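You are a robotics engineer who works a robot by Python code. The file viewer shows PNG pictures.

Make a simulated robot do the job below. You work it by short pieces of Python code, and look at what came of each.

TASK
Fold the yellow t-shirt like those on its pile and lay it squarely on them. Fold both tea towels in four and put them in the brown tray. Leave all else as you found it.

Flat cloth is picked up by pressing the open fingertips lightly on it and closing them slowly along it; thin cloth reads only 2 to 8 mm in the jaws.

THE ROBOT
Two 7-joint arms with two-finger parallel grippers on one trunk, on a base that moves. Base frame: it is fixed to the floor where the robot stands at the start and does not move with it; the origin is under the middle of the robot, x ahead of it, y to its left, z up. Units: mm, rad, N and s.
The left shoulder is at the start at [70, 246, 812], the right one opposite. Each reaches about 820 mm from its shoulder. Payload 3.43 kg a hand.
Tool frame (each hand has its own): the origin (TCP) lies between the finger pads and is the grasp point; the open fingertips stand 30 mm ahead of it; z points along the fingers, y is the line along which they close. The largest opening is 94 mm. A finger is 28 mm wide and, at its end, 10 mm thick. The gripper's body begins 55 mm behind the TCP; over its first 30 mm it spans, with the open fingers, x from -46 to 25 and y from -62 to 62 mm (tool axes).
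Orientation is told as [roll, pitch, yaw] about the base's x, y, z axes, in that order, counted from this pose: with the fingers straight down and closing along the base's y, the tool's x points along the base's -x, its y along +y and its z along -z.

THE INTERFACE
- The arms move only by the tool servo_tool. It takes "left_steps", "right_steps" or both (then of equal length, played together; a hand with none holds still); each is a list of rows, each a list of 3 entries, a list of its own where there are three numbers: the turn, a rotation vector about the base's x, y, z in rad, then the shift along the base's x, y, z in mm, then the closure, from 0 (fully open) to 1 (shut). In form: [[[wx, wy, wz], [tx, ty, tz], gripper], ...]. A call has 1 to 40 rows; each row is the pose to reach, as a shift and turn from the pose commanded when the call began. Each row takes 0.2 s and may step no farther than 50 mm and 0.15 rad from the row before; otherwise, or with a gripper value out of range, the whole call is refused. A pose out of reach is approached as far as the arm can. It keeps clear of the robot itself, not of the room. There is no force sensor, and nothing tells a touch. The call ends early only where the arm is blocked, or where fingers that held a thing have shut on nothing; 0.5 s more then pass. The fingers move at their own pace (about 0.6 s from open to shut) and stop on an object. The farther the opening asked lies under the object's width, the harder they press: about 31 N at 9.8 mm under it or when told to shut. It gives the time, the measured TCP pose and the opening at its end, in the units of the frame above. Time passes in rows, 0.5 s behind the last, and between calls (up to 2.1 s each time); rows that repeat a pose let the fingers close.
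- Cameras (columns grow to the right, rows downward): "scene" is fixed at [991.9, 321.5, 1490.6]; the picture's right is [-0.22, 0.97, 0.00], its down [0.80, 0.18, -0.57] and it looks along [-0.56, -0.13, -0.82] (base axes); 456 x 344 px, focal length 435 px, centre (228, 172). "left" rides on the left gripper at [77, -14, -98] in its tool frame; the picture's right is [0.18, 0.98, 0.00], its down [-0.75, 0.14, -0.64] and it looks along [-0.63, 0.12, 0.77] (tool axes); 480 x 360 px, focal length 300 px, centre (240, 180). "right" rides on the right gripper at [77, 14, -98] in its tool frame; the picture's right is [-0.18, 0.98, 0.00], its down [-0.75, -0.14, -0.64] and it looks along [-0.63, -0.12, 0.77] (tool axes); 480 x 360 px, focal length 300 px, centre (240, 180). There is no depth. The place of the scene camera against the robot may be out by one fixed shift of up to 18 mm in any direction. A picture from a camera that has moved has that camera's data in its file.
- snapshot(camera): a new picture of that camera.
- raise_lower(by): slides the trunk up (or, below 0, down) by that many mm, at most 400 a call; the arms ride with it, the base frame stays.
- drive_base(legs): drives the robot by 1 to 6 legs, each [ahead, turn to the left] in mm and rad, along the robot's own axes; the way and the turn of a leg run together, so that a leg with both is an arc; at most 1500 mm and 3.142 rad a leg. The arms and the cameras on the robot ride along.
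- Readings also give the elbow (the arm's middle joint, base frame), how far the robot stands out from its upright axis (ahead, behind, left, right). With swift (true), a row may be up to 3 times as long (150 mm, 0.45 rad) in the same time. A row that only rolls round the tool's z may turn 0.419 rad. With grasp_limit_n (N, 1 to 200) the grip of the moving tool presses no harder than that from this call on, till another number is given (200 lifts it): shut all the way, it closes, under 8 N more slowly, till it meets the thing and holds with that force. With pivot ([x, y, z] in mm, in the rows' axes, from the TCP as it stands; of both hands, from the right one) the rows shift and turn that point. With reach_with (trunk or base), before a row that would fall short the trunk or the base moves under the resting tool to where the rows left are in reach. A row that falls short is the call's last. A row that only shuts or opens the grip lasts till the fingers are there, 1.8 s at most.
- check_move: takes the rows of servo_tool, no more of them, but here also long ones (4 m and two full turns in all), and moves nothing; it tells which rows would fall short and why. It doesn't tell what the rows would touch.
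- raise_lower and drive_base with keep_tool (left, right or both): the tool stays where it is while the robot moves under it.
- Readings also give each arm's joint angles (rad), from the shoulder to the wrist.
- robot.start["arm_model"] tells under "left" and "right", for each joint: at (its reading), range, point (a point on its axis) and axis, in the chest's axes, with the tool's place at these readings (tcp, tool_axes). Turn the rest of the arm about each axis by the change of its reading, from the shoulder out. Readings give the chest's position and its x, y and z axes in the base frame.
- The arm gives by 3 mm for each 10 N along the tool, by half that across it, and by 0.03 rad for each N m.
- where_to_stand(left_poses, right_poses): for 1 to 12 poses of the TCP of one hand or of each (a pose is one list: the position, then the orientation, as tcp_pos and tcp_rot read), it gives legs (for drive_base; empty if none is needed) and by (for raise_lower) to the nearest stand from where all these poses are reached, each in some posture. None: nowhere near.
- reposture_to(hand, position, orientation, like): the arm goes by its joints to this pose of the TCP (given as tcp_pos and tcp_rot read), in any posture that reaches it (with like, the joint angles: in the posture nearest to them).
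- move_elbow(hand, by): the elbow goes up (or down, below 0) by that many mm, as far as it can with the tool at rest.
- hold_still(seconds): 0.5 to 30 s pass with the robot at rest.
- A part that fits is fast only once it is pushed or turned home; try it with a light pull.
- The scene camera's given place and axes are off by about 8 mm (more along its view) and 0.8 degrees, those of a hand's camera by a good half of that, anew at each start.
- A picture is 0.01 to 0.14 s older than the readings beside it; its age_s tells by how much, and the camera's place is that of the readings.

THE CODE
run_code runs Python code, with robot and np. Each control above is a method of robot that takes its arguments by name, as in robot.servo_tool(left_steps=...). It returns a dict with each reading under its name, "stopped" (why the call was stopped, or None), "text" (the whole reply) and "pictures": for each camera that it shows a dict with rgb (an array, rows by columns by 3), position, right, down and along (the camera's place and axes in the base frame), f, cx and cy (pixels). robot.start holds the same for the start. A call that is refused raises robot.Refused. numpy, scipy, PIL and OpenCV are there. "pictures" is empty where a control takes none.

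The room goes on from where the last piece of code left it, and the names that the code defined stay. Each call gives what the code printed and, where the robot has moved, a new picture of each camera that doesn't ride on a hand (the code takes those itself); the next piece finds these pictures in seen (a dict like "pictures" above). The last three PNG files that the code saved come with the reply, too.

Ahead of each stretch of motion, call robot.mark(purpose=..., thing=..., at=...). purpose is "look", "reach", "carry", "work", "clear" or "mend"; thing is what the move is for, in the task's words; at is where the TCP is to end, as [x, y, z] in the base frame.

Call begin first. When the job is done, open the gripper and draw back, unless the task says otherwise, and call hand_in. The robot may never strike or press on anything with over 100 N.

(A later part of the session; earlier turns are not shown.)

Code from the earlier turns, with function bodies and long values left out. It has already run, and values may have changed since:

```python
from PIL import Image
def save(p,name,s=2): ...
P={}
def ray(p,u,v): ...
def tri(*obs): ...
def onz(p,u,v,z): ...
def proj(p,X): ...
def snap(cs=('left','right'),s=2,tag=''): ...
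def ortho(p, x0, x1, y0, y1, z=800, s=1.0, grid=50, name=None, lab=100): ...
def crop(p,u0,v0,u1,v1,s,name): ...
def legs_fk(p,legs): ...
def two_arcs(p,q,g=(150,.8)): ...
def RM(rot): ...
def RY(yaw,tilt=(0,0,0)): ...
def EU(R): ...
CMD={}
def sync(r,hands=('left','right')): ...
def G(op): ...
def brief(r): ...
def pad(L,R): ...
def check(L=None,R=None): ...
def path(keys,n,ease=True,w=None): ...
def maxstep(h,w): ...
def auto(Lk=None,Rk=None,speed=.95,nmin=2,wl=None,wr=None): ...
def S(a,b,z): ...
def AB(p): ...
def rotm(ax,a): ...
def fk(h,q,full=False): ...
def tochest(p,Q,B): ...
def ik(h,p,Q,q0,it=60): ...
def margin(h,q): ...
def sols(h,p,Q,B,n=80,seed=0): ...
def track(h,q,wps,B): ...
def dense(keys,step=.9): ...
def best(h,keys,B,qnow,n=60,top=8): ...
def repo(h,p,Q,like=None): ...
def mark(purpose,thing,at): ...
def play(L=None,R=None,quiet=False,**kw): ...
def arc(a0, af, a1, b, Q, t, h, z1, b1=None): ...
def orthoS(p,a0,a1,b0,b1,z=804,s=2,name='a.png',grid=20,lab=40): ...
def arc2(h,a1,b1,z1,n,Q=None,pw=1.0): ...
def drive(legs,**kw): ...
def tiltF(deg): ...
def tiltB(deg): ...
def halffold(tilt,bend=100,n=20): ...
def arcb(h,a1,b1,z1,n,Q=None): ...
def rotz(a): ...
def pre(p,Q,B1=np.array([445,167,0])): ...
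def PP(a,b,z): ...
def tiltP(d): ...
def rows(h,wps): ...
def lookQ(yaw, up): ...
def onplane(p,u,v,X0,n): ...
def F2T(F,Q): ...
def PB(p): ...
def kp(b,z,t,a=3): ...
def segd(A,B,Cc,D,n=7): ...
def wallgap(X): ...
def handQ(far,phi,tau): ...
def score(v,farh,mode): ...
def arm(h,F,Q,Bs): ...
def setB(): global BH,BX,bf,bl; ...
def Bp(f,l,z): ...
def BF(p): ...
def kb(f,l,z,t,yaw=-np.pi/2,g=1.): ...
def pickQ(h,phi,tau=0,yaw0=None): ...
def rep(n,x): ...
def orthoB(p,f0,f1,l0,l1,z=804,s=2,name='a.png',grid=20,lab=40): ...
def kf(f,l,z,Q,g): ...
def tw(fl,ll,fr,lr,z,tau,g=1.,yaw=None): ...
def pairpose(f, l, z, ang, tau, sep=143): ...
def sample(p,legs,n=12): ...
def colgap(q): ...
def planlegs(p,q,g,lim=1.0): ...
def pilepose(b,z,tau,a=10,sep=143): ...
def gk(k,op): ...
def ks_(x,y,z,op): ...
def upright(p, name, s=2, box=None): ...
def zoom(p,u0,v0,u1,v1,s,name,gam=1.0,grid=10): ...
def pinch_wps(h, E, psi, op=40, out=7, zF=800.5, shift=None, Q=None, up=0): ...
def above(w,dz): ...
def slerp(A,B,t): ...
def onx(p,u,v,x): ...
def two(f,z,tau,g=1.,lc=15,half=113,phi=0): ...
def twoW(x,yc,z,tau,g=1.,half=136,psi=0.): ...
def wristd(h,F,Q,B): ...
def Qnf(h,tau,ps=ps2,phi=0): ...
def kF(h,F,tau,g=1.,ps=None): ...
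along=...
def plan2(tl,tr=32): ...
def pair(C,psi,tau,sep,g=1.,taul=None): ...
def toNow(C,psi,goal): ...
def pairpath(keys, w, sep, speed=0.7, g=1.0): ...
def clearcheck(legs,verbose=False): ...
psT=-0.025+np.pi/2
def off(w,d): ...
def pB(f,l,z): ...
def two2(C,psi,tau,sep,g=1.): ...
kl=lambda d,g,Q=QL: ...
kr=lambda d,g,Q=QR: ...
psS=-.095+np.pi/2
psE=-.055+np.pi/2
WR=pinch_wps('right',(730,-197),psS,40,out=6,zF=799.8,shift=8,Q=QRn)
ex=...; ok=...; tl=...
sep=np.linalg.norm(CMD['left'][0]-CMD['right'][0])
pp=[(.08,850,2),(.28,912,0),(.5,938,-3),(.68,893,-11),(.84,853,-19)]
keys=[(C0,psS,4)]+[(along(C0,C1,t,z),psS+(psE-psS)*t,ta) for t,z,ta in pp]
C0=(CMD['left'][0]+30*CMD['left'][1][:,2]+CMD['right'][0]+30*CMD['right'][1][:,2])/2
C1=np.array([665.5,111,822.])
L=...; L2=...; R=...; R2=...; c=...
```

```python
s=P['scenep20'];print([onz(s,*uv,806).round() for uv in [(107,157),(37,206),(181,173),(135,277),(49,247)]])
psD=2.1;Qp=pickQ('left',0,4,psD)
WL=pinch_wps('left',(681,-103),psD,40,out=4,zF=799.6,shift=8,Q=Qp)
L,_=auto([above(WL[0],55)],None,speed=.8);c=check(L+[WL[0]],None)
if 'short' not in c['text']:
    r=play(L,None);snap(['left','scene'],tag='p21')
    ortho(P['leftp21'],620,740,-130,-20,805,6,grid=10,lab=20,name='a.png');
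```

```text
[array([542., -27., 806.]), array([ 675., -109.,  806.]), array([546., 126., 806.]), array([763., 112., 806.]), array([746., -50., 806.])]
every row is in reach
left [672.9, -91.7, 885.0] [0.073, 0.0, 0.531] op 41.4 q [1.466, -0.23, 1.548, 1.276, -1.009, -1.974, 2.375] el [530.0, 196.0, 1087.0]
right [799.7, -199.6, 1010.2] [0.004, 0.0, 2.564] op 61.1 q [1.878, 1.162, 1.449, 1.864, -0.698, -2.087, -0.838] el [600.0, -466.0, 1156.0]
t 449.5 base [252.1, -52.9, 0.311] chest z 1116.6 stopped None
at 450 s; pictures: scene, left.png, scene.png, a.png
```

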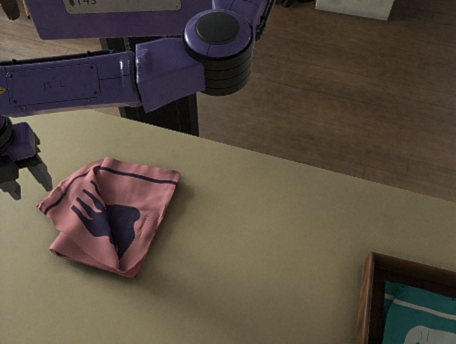

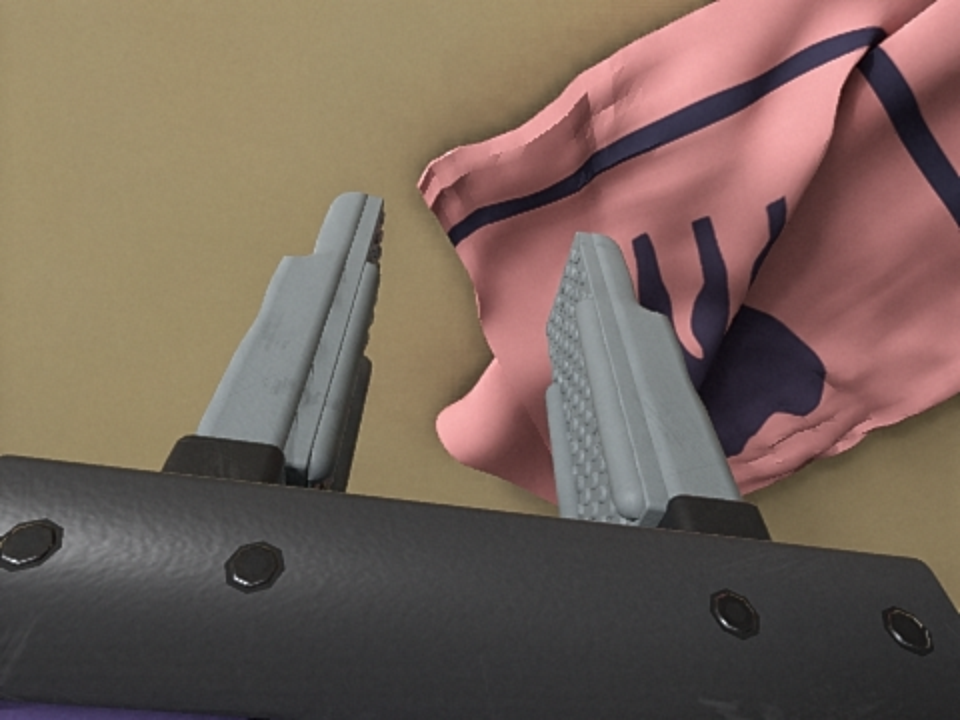

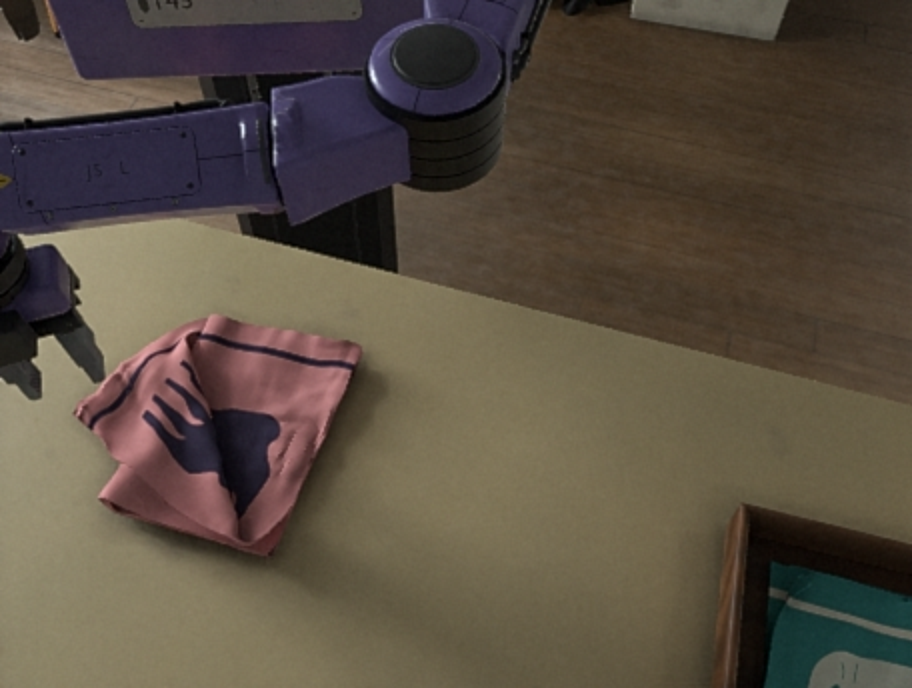

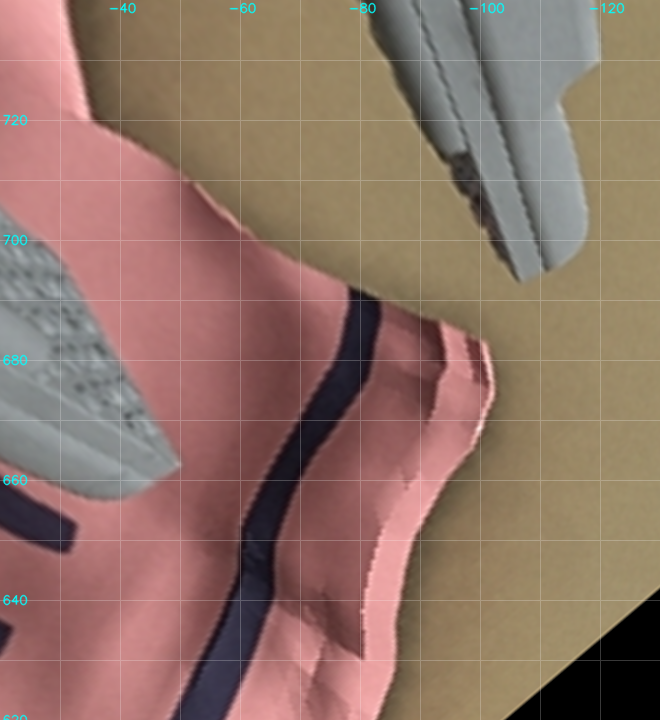

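```python
WL=pinch_wps('left',(680,-101.5),psD,40,out=4,zF=799.6,shift=8,Q=Qp)
L,_=auto([WL[0]],None,speed=.45);L+=WL;c=check(L,None)
if 'short' not in c['text']:
    r=play(L,None)
    if r['left_opening']>1.2:
        Lk=[kF('left',(664,-70,845),2,1.,psD),kF('left',(648,-25,886),0,1.,psD),kF('left',(622,28,893),-4,1.,psD),kF('left',(595,68,868),-12,1.,psD),kF('left',(577,95,844),-20,1.,psD)]
        L,_=auto(Lk,None,speed=.55);print(len(L));c=check(L,None)
        if 'short' not in c['text']:
            mark('mend','pink tea towel',[553,130,846]);r=play(L,None)
    snap(['left','right','scene'],tag='p22')
    ortho(P['scenep22'],510,800,-130,170,808,2.2,grid=20,lab=40,name='right.png');
```

```text
every row is in reach
left [668.4, -83.6, 831.2] [0.066, 0.0, 0.531] op 1.9 q [1.372, -0.199, 1.482, 1.293, -1.145, -1.861, 2.316] el [526.0, 204.0, 1060.0]
right [799.5, -199.9, 1010.1] [0.002, 0.0, 2.564] op 61.1 q [1.876, 1.162, 1.449, 1.864, -0.7, -2.086, -0.84] el [600.0, -466.0, 1156.0]
t 451.9 base [252.1, -52.9, 0.311] chest z 1117.2 stopped None
13
every row is in reach
left [571.5, 103.9, 873.7] [-0.349, 0.002, 0.529] op 1.9 q [1.162, 0.836, 1.735, 2.313, -1.442, -1.546, 2.115] el [371.0, 450.0, 1036.0]
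right [799.5, -199.4, 1010.4] [0.004, 0.0, 2.564] op 61.1 q [1.876, 1.162, 1.449, 1.864, -0.696, -2.087, -0.838] el [600.0, -466.0, 1156.0]
t 455.0 base [252.1, -52.9, 0.311] chest z 1116.6 stopped None
at 455 s; pictures: scene, left.png, scene.png, right.png
```

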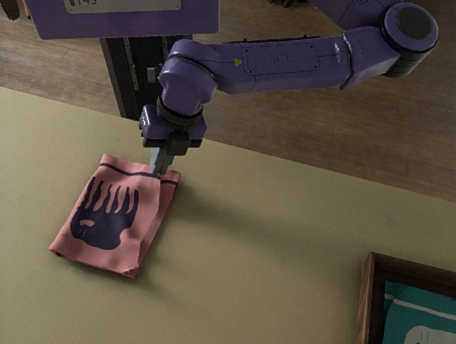

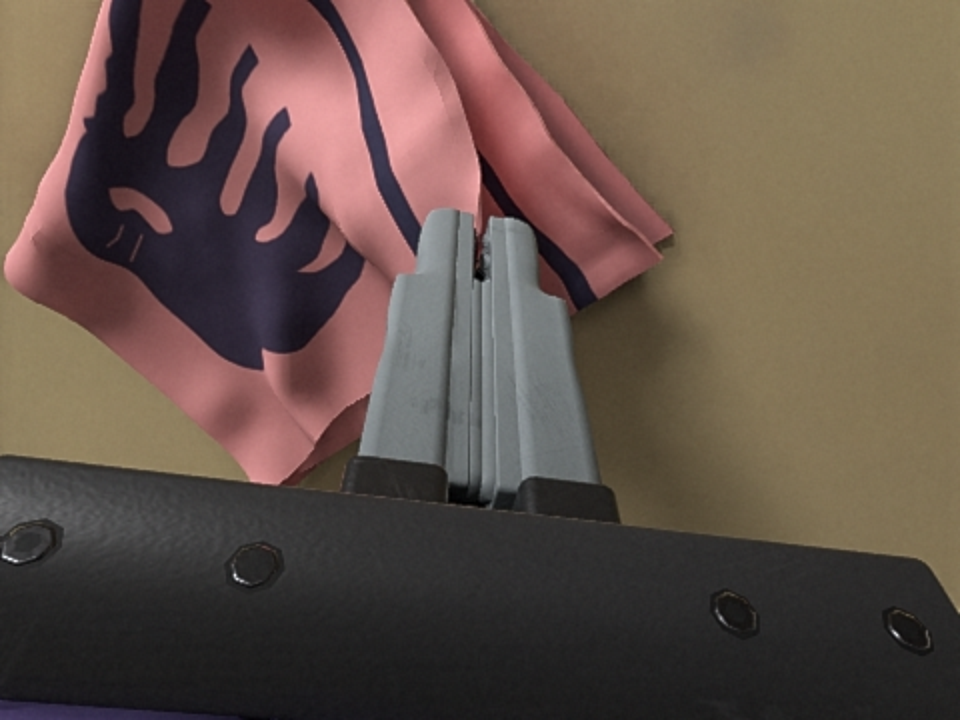

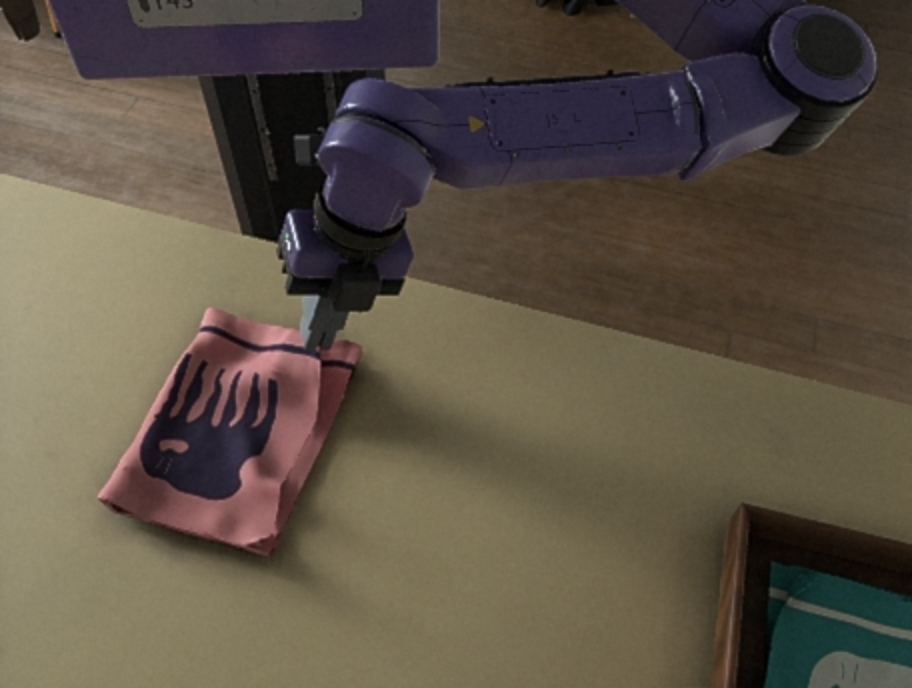

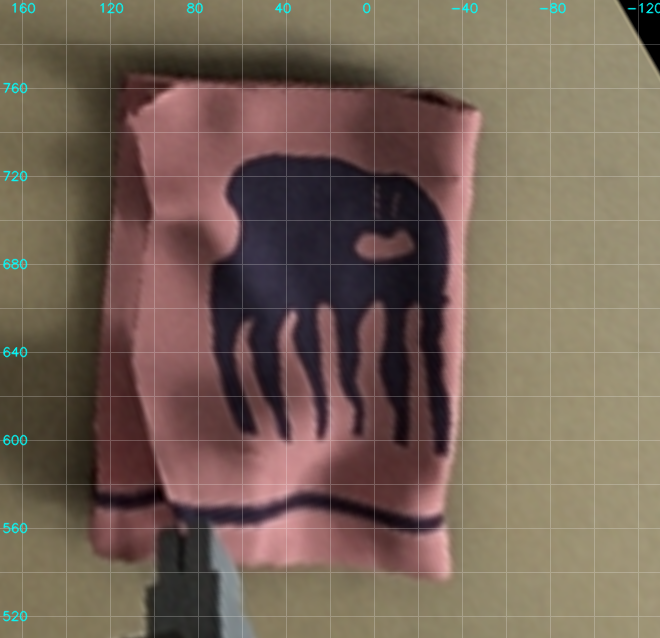

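```python
F1=np.array([561,118,821.])
L,_=auto([kF('left',(568,108,830),-25,1.,psD),kF('left',F1,-27,1.,psD)],None,speed=.35)
L+=[kF('left',F1,-27,G(16),psD),kF('left',F1,-27,G(18),psD)]
sv=dict(CMD);CMD['left']=L[-1]
ps4=-.06+np.pi/2
L2,R2=auto([kF('left',F1+[-4,10,30],-20,G(26),psD),kF('left',(566,80,900),-6,G(38),1.85),kF('left',(566,-12,900),0,G(40),ps4)],[kF('right',(738,-28,900),0,G(40),ps4)],speed=.85,wl=[1.5,3,3]);CMD.update(sv)
c=check(L+L2,[CMD['right']]*len(L)+R2)
if 'short' not in c['text']:
    r=play(L,None,quiet=True)
    mark('reach','pink tea towel',[736,-22,832]);r=play(L2,R2)
    snap(['left','right','scene'],tag='p23')
    a=ortho(P['leftp23'],510,800,-90,170,808,2.4,grid=20,lab=40);b=ortho(P['rightp23'],510,800,-90,170,808,2.4,grid=20,lab=40)
    Image.fromarray(np.hstack([a,b])).save('a.png')
```

```text
every row is in reach
left [565.8, -12.9, 930.7] [0.002, 0.0, -0.058] op 40.5 q [1.492, 0.192, 1.63, 1.995, -0.953, -2.018, 2.098] el [508.0, 317.0, 1098.0]
right [737.8, -27.7, 930.1] [0.007, 0.0, 3.075] op 40.1 q [1.651, 0.724, 1.484, 1.868, -0.939, -1.85, -1.037] el [669.0, -355.0, 1136.0]
t 459.0 base [252.1, -52.9, 0.311] chest z 1119.4 stopped None
at 459 s; pictures: scene, right.png, scene.png, a.png
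```

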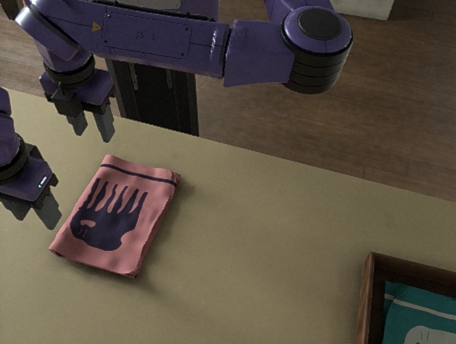

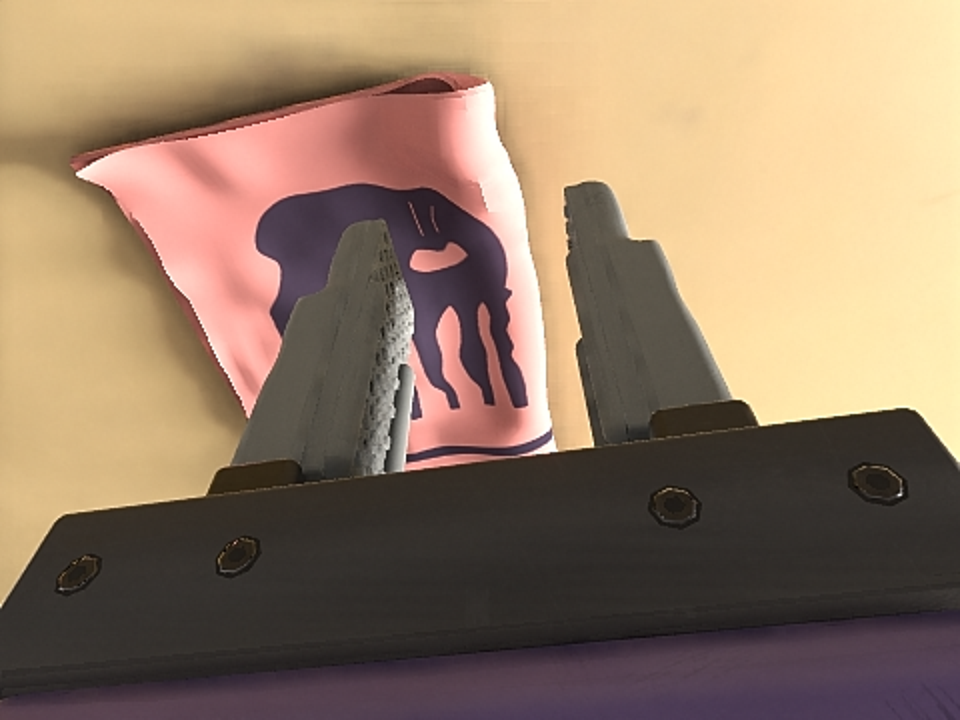

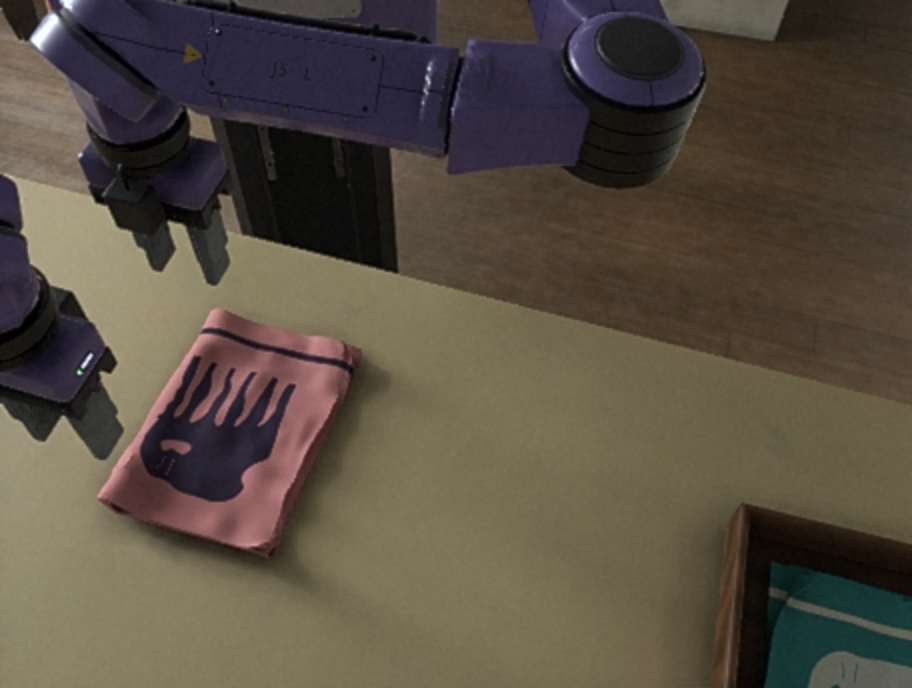

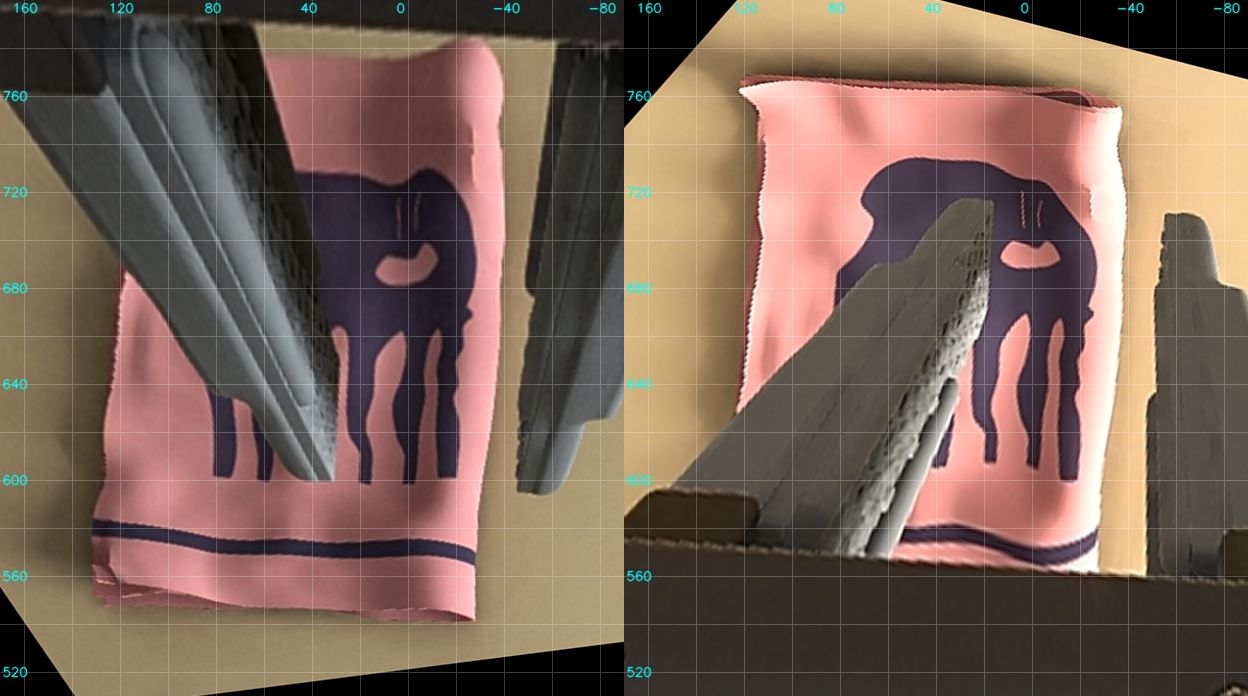

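```python
QLn=Qnf('left',2,ps4);QRn=Qnf('right',2,ps4)
WL=pinch_wps('left',(569,-27.5),ps4,39,out=7,zF=801.2,Q=QLn);WR=pinch_wps('right',(737,-38),ps4,39,out=7,zF=801.2,Q=QRn)
L,R=auto([WL[0]],[WR[0]],speed=.5);L+=WL;R+=WR
c=check(L,R)
if 'short' not in c['text']:
    mark('reach','pink tea towel',WR[-1][0]);r=play(L,R)
    snap(['left','right'],tag='p24')
    sep=np.linalg.norm(CMD['left'][0]-CMD['right'][0]);print(sep)
KT=[((793,785,1040),0),((793,792,958),8),((792,740,900),16),((791,680,832),24)]
res=[]
for x in range(280,400,20):
  for y in range(340,520,20):
    for t in (.5,.6,.7,.8,.9):
        q=np.array([x,y,t]);B=[*q,1119];m=[];ey=[]
        for C,ta in KT:
            for h,k in zip(('left','right'),pair(C,psT,ta,sep)):
                d,pc=wristd(h,k[0]+30*k[1][:,2],k[1],B);m.append(min(612-d,d-255))
                if h=='left':
                    sh=np.r_[q[:2],1119]+rotz(t)@[70,246,0];w_=k[0]-190*k[1][:,2];u=(w_-sh)/d
                    a_=(291**2-336**2+d*d)/(2*d);rad=np.sqrt(max(291**2-a_*a_,0));o=np.cross([0,0,1],u);o/=np.linalg.norm(o)
                    ey.append(float(wallgap(sh+a_*u+rad*o)))
        if colgap(q)>60: res.append((round(min(min(m),min(ey)-90,60)),x,y,t,np.round(m),round(min(ey)),round(colgap(q))))
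res.sort(key=lambda x:(-x[0],x[2]))
for x in res[:8]:print(x)
```

```text
every row is in reach
left [569.6, -5.6, 834.1] [0.031, -0.003, -0.061] op 2.3 q [1.304, 0.204, 1.503, 1.943, -1.241, -1.929, 2.002] el [497.0, 317.0, 1038.0]
right [737.4, -13.9, 834.8] [-0.031, 0.0, 3.08] op 9.7 q [1.445, 0.681, 1.459, 1.806, -1.213, -1.649, -1.129] el [671.0, -343.0, 1082.0]
t 461.8 base [252.1, -52.9, 0.311] chest z 1115.9 stopped None
168.32780518975468
(50, 340, 440, 0.9, array([ 57.,  60.,  79.,  95.,  95., 163.,  88., 140.]), 140, 70)
(44, 340, 420, 0.9, array([ 52.,  44.,  74.,  78.,  94., 148.,  90., 153.]), 156, 69)
(43, 320, 460, 0.9, array([ 43.,  64.,  63.,  99.,  76., 164.,  66., 144.]), 141, 92)
(39, 320, 440, 0.9, array([ 39.,  49.,  59.,  83.,  75., 149.,  69., 155.]), 156, 90)
(36, 320, 480, 0.9, array([ 47.,  79.,  66., 114.,  76., 178.,  63., 133.]), 126, 93)
(35, 340, 460, 0.9, array([ 62.,  76.,  83., 111.,  96., 178.,  86., 128.]), 125, 72)
(33, 320, 420, 0.9, array([ 33.,  33.,  55.,  67.,  74., 135.,  70., 168.]), 172, 89)
(31, 280, 480, 0.8, array([ 32.,  31.,  50.,  63.,  58., 124.,  42., 170.]), 133, 148)
at 462 s; pictures: scene, left.png, right.png
```

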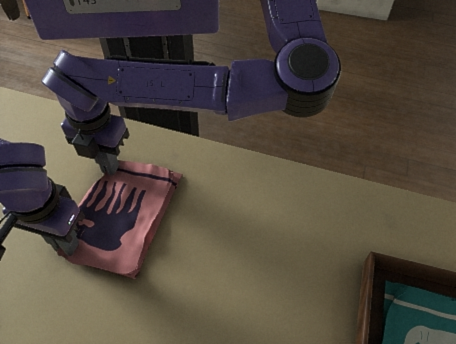

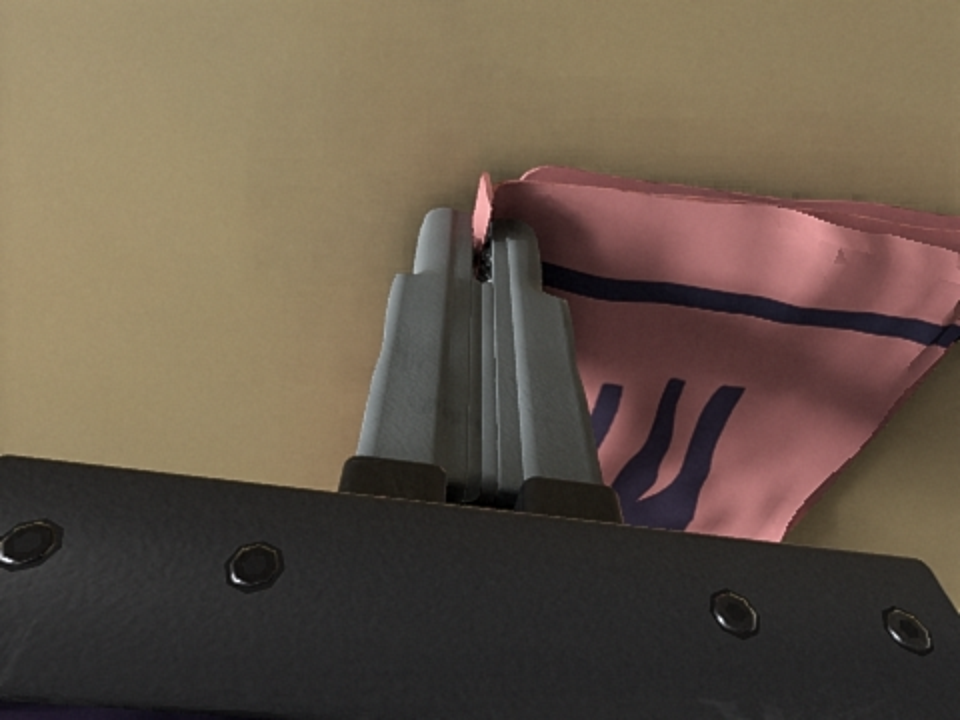

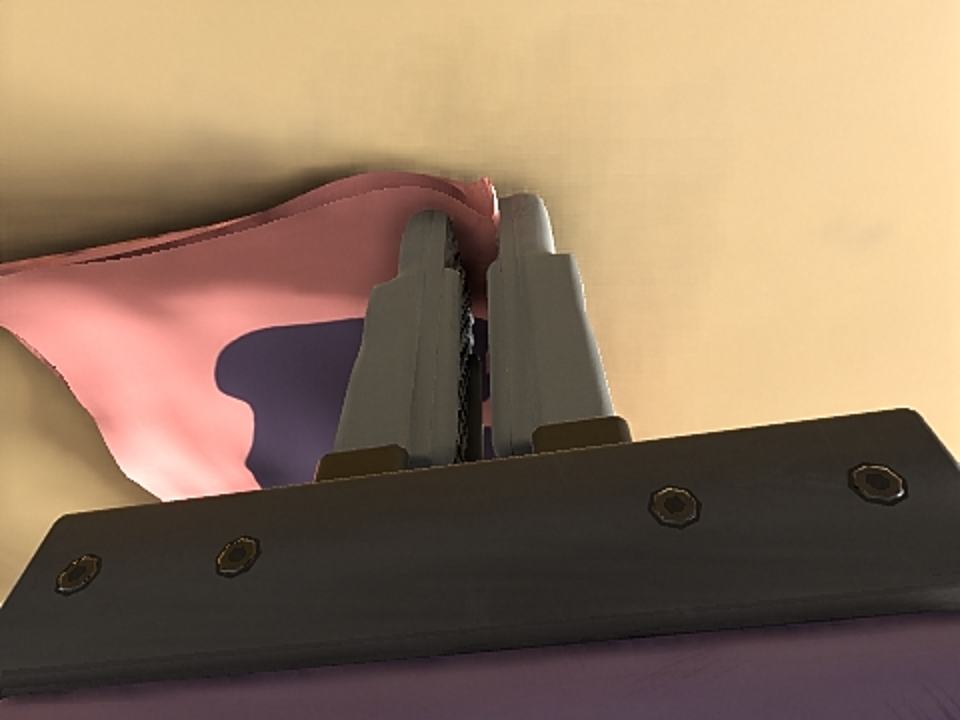

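```python
C0=(CMD['left'][0]+30*CMD['left'][1][:,2]+CMD['right'][0]+30*CMD['right'][1][:,2])/2
L,R=pairpath([(C0,ps4,2),(C0+[0,6,36],ps4,0)],[1],sep,speed=.25)
mark('carry','pink tea towel',[878,678,858]);r=play(L,R)
snap(['left','right','scene'],tag='p25')
zoom(P['leftp25'],190,40,350,160,6,'left.png',.7);zoom(P['rightp25'],130,40,290,160,6,'right.png',1)
```

```text
left [570.5, 2.7, 867.8] [0.002, -0.004, -0.063] op 2.3 q [1.36, 0.25, 1.559, 1.998, -1.152, -1.95, 2.007] el [495.0, 330.0, 1055.0]
right [738.2, -6.9, 867.8] [0.003, 0.002, 3.081] op 4.2 q [1.536, 0.646, 1.45, 1.798, -1.1, -1.735, -1.075] el [675.0, -333.0, 1104.0]
t 463.3 base [252.1, -52.9, 0.311] chest z 1115.9 stopped None
at 463 s; pictures: scene, scene.png, left.png, right.png
```

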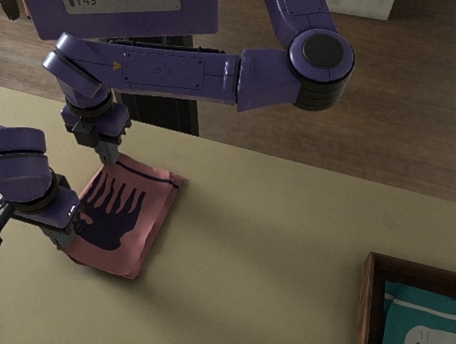

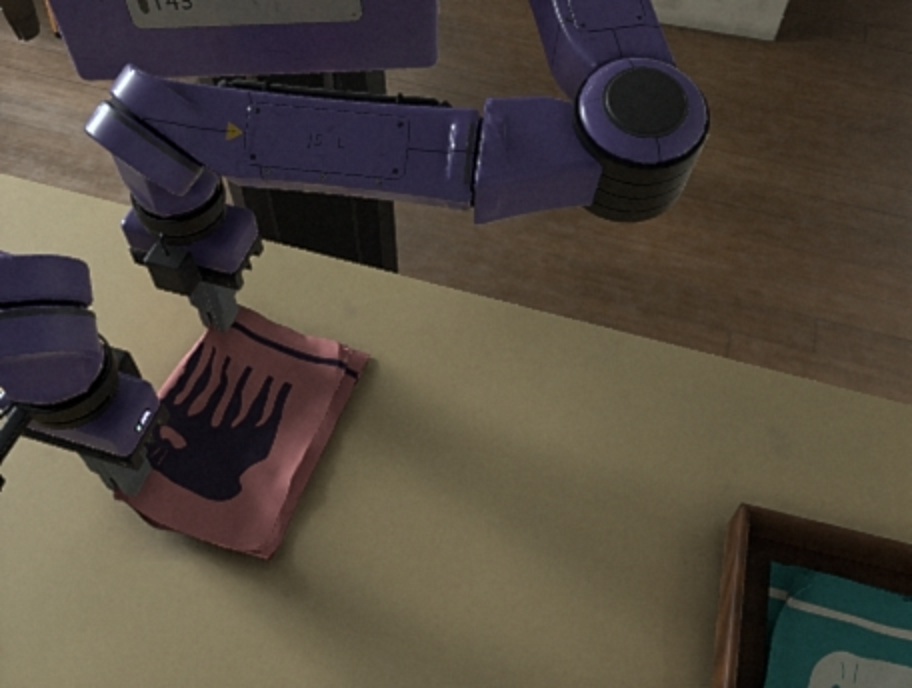

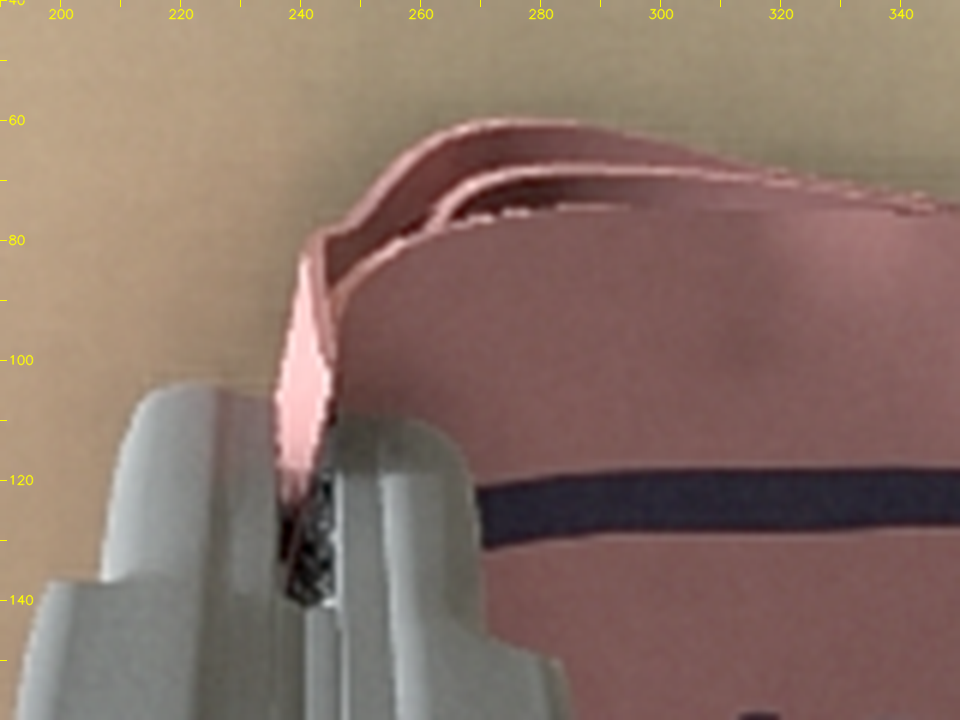

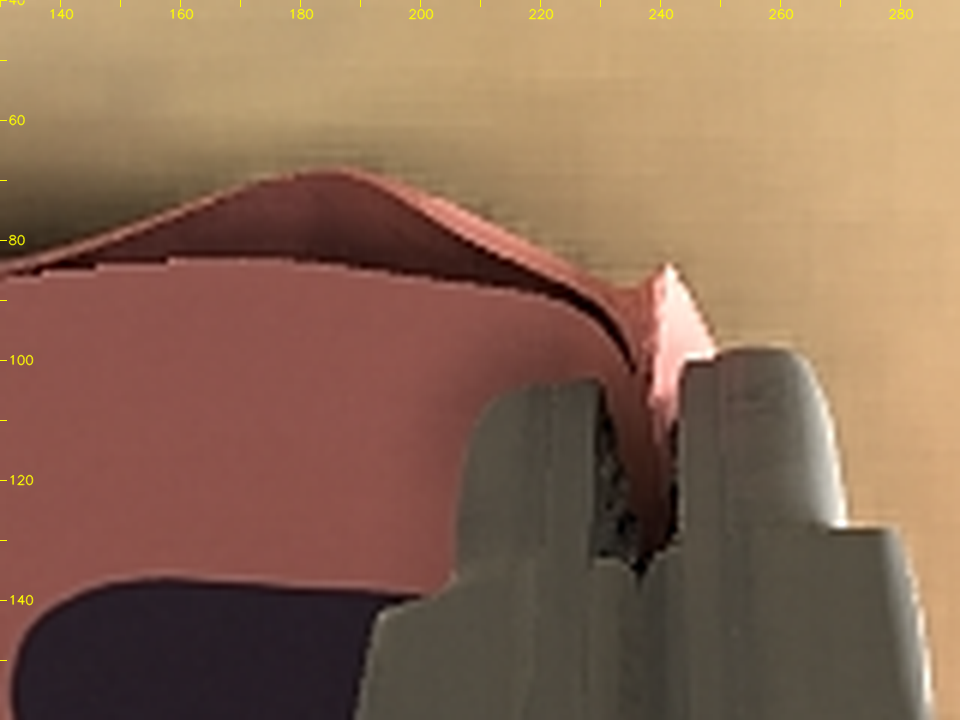

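```python
Q0=Qnf('left',0,ps4)
kl_=lambda F,g:(F2T(np.array(F,float),Q0),Q0,g)
pr,Qr,_=CMD['right']
L,R=auto([kl_((569,-10,815),1.)],[(pr+[-1,-8,-24],Qr,1.)],speed=.3)
L+=[kl_((569,-10,815),G(16)),kl_((569,-9,820),G(34)),kl_((569,-7,835),G(52)),kl_((569,-6,845),G(54))];R+=[R[-1]]*4
mark('mend','pink tea towel',[570,5,832]);r=play(L,R)
snap(['left','scene'],tag='p26')
zoom(P['leftp26'],170,30,370,160,5,'left.png',.7);ortho(P['leftp26'],520,640,-50,150,808,5,grid=10,lab=20,name='a.png');
```

```text
left [568.6, -6.3, 876.1] [0.0, -0.002, -0.061] op 52.5 q [1.375, 0.22, 1.569, 1.99, -1.124, -1.963, 2.035] el [500.0, 322.0, 1060.0]
right [737.2, -14.5, 844.6] [0.002, 0.002, 3.079] op 4.2 q [1.473, 0.668, 1.457, 1.806, -1.169, -1.707, -1.094] el [673.0, -339.0, 1088.0]
t 465.2 base [252.1, -52.9, 0.311] chest z 1115.6 stopped None
at 465 s; pictures: scene, scene.png, left.png, a.png
```

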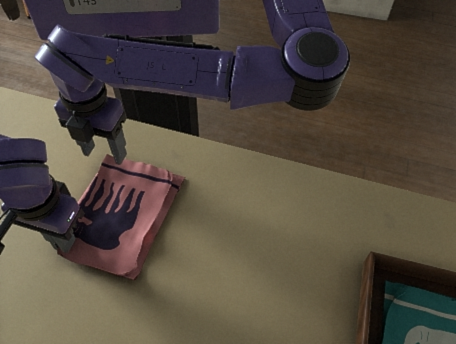

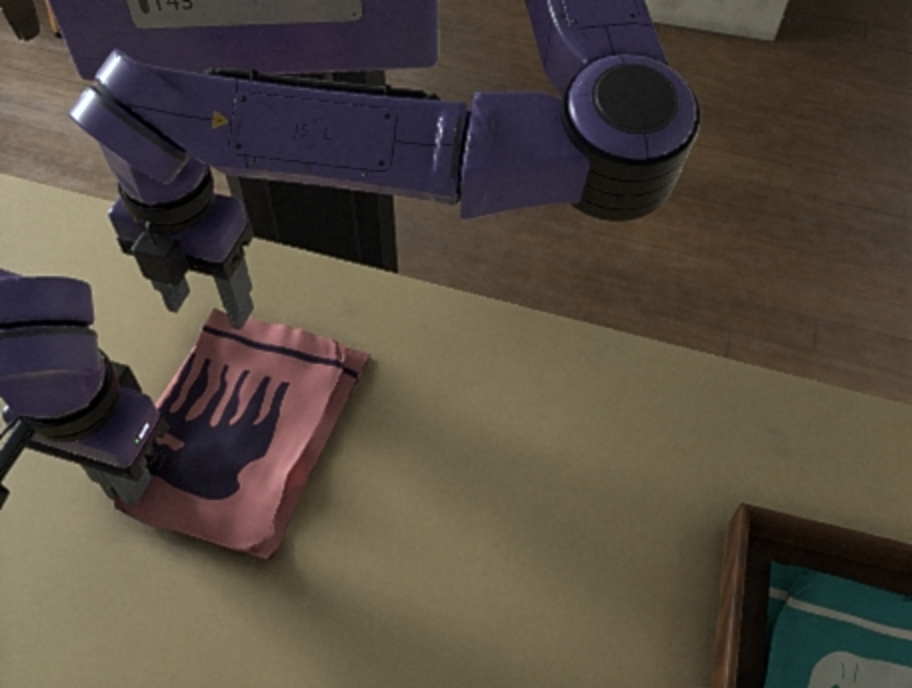

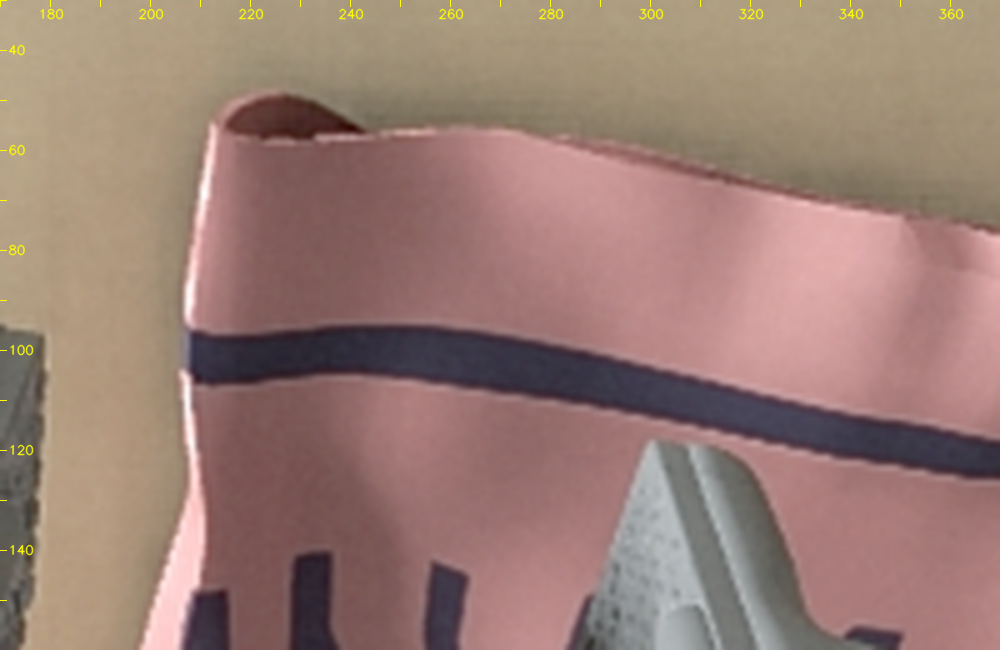

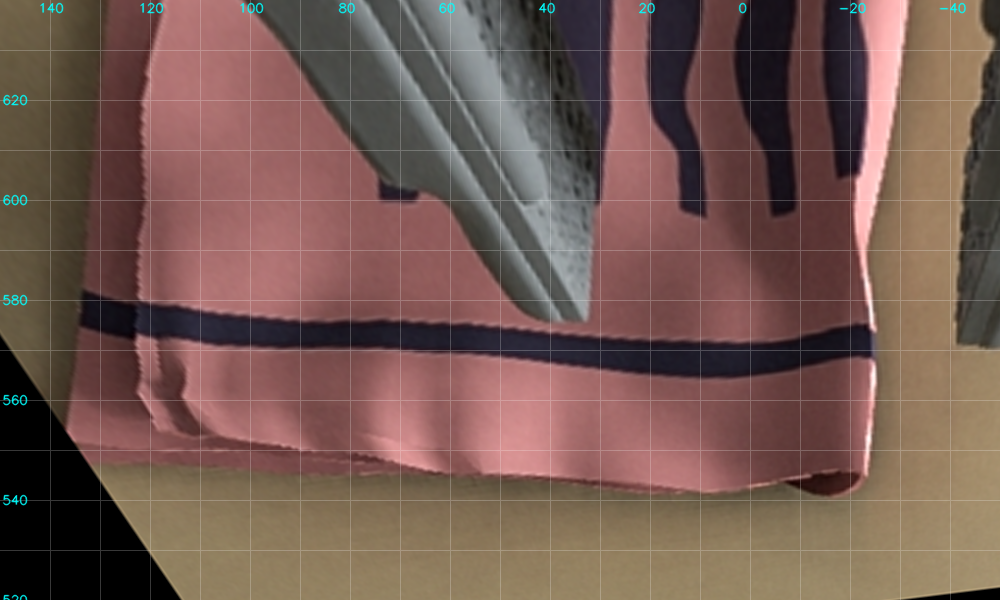

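```python
QLn=Qnf('left',2,ps4)
E=np.array([570,-24,0.]);n=np.array([np.cos(ps4),np.sin(ps4),0]);op=62;F0=E+n*(op/2-6)+[0,0,800.8];shift=20
WL=[(F2T(F0+n*shift*(1-o/op),QLn),QLn,G(o)) for o in (62,55,48,41,34,27,20,13,6,0,0)]
L,_=auto([WL[0]],None,speed=.4);L+=WL;c=check(L,None)
if 'short' not in c['text']:
    r=play(L,None)
    pl,Ql,_=CMD['left'];pr,Qr,_=CMD['right']
    L,R=auto([(pl+[0,3,28],Qnf('left',0,ps4),1.)],[(pr+[0,14,40],Qr,1.)],speed=.3)
    mark('carry','pink tea towel',[878,678,858]);r=play(L,R)
    snap(['left','right','scene'],tag='p27')
    zoom(P['leftp27'],190,30,370,160,5,'left.png',.7)
```

```text
every row is in reach
left [572.3, 18.3, 834.0] [0.035, 0.003, -0.059] op 7.8 q [1.302, 0.279, 1.51, 1.979, -1.239, -1.93, 1.963] el [487.0, 336.0, 1039.0]
right [736.6, -14.9, 844.4] [0.002, 0.0, 3.079] op 4.2 q [1.47, 0.667, 1.456, 1.806, -1.171, -1.705, -1.094] el [673.0, -339.0, 1089.0]
t 468.2 base [252.1, -52.9, 0.311] chest z 1116.7 stopped None
left [572.8, 22.5, 859.5] [0.0, 0.003, -0.059] op 4.4 q [1.335, 0.314, 1.557, 2.019, -1.176, -1.939, 1.962] el [485.0, 346.0, 1050.0]
right [737.1, -0.3, 883.2] [0.003, 0.0, 3.079] op 4.2 q [1.56, 0.628, 1.461, 1.792, -1.059, -1.763, -1.056] el [677.0, -328.0, 1112.0]
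t 469.5 base [252.1, -52.9, 0.311] chest z 1117.1 stopped None
at 469 s; pictures: scene, right.png, scene.png, left.png
```

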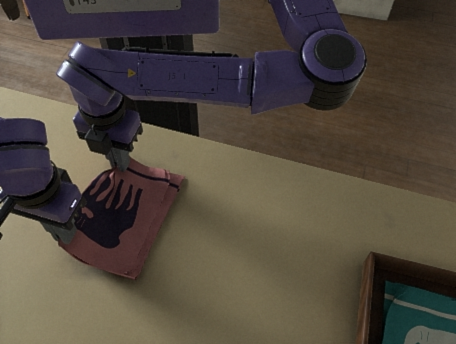

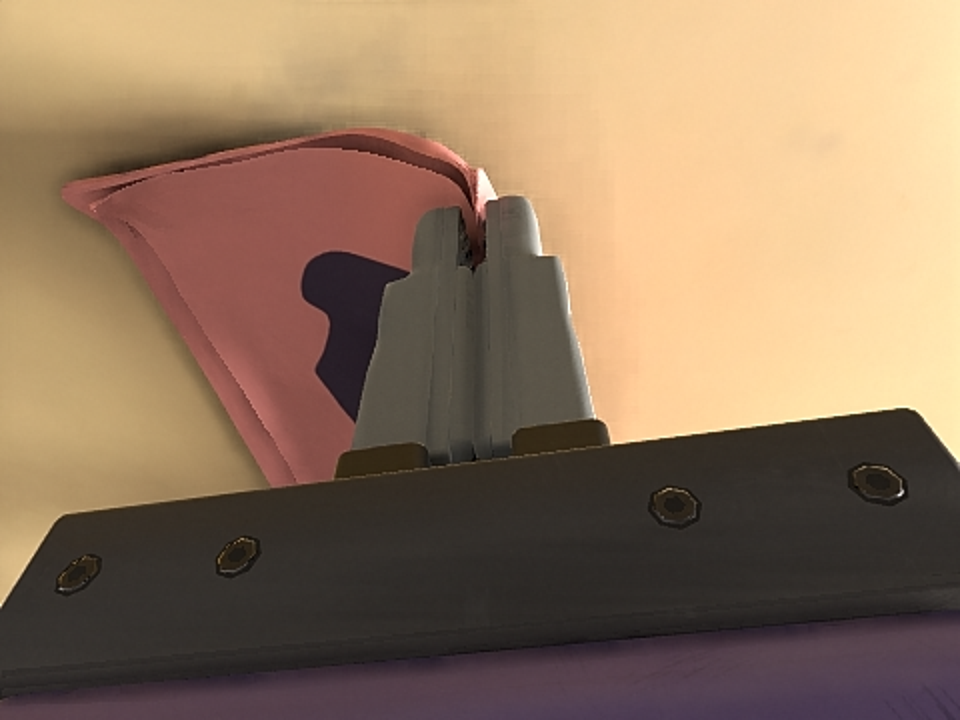

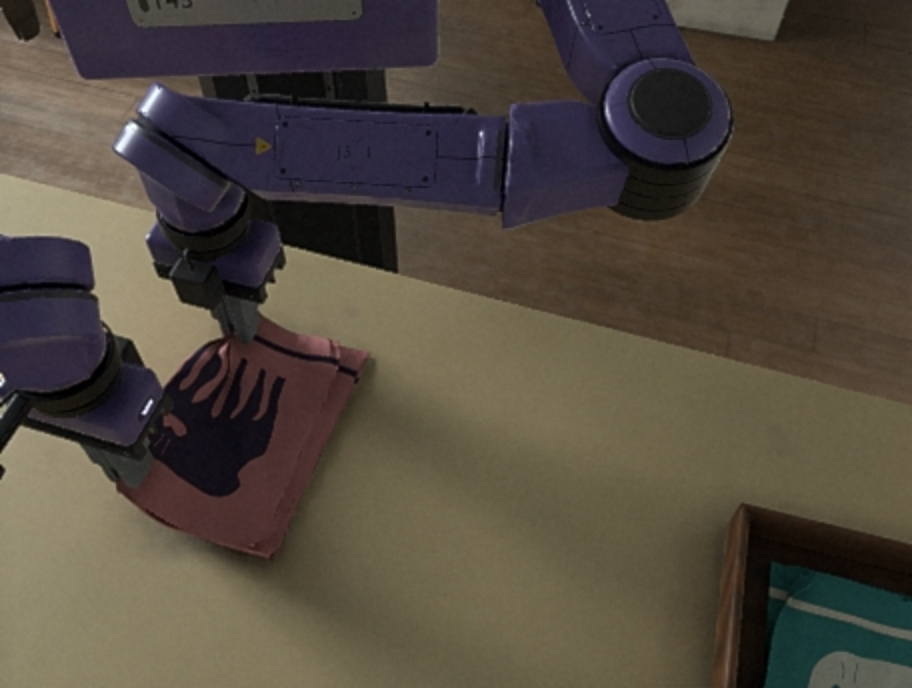

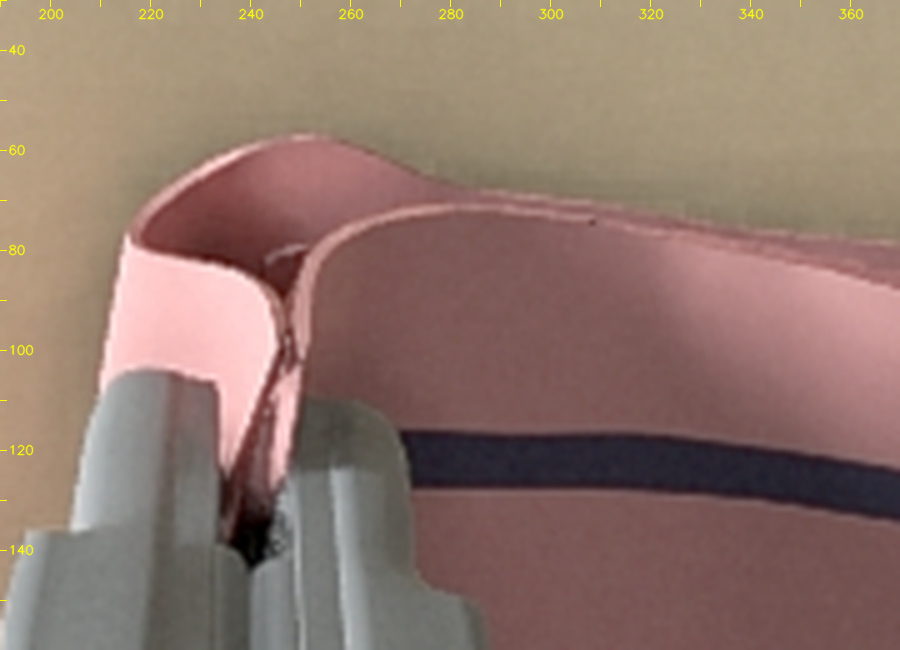

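```python
pr,Qr,_=CMD['right']
L,R=auto([kl_((571,4,814),1.)],[(np.array([737,-15,845.]),Qr,1.)],speed=.3)
L+=[kl_((571,4,814),G(14)),kl_((571,4,816),G(20))];R+=[R[-1]]*2
sv=dict(CMD);CMD['left']=L[-1]
L2,_=auto([kl_((571,8,852),G(26)),kl_((566,90,872),G(36))],None,speed=.7);CMD.update(sv)
L+=L2;R+=[R[-1]]*len(L2);c=check(L,R)
if 'short' not in c['text']:
    mark('mend','pink tea towel',[565,100,838]);r=play(L,R)
    snap(['left','scene'],tag='p28')
    zoom(P['scenep28'],90,145,200,215,9,'scene.png',.7);ortho(P['leftp28'],520,660,-50,160,808,5,grid=10,lab=20,name='a.png');
```

```text
every row is in reach
left [565.8, 89.1, 903.1] [0.002, 0.002, -0.059] op 36.5 q [1.4, 0.552, 1.641, 2.173, -1.035, -2.009, 1.906] el [448.0, 403.0, 1075.0]
right [736.8, -15.3, 845.7] [0.003, 0.0, 3.079] op 4.2 q [1.475, 0.668, 1.452, 1.808, -1.169, -1.703, -1.094] el [673.0, -340.0, 1091.0]
t 477.1 base [252.1, -52.9, 0.311] chest z 1117.7 stopped None
at 477 s; pictures: scene, left.png, scene.png, a.png
```

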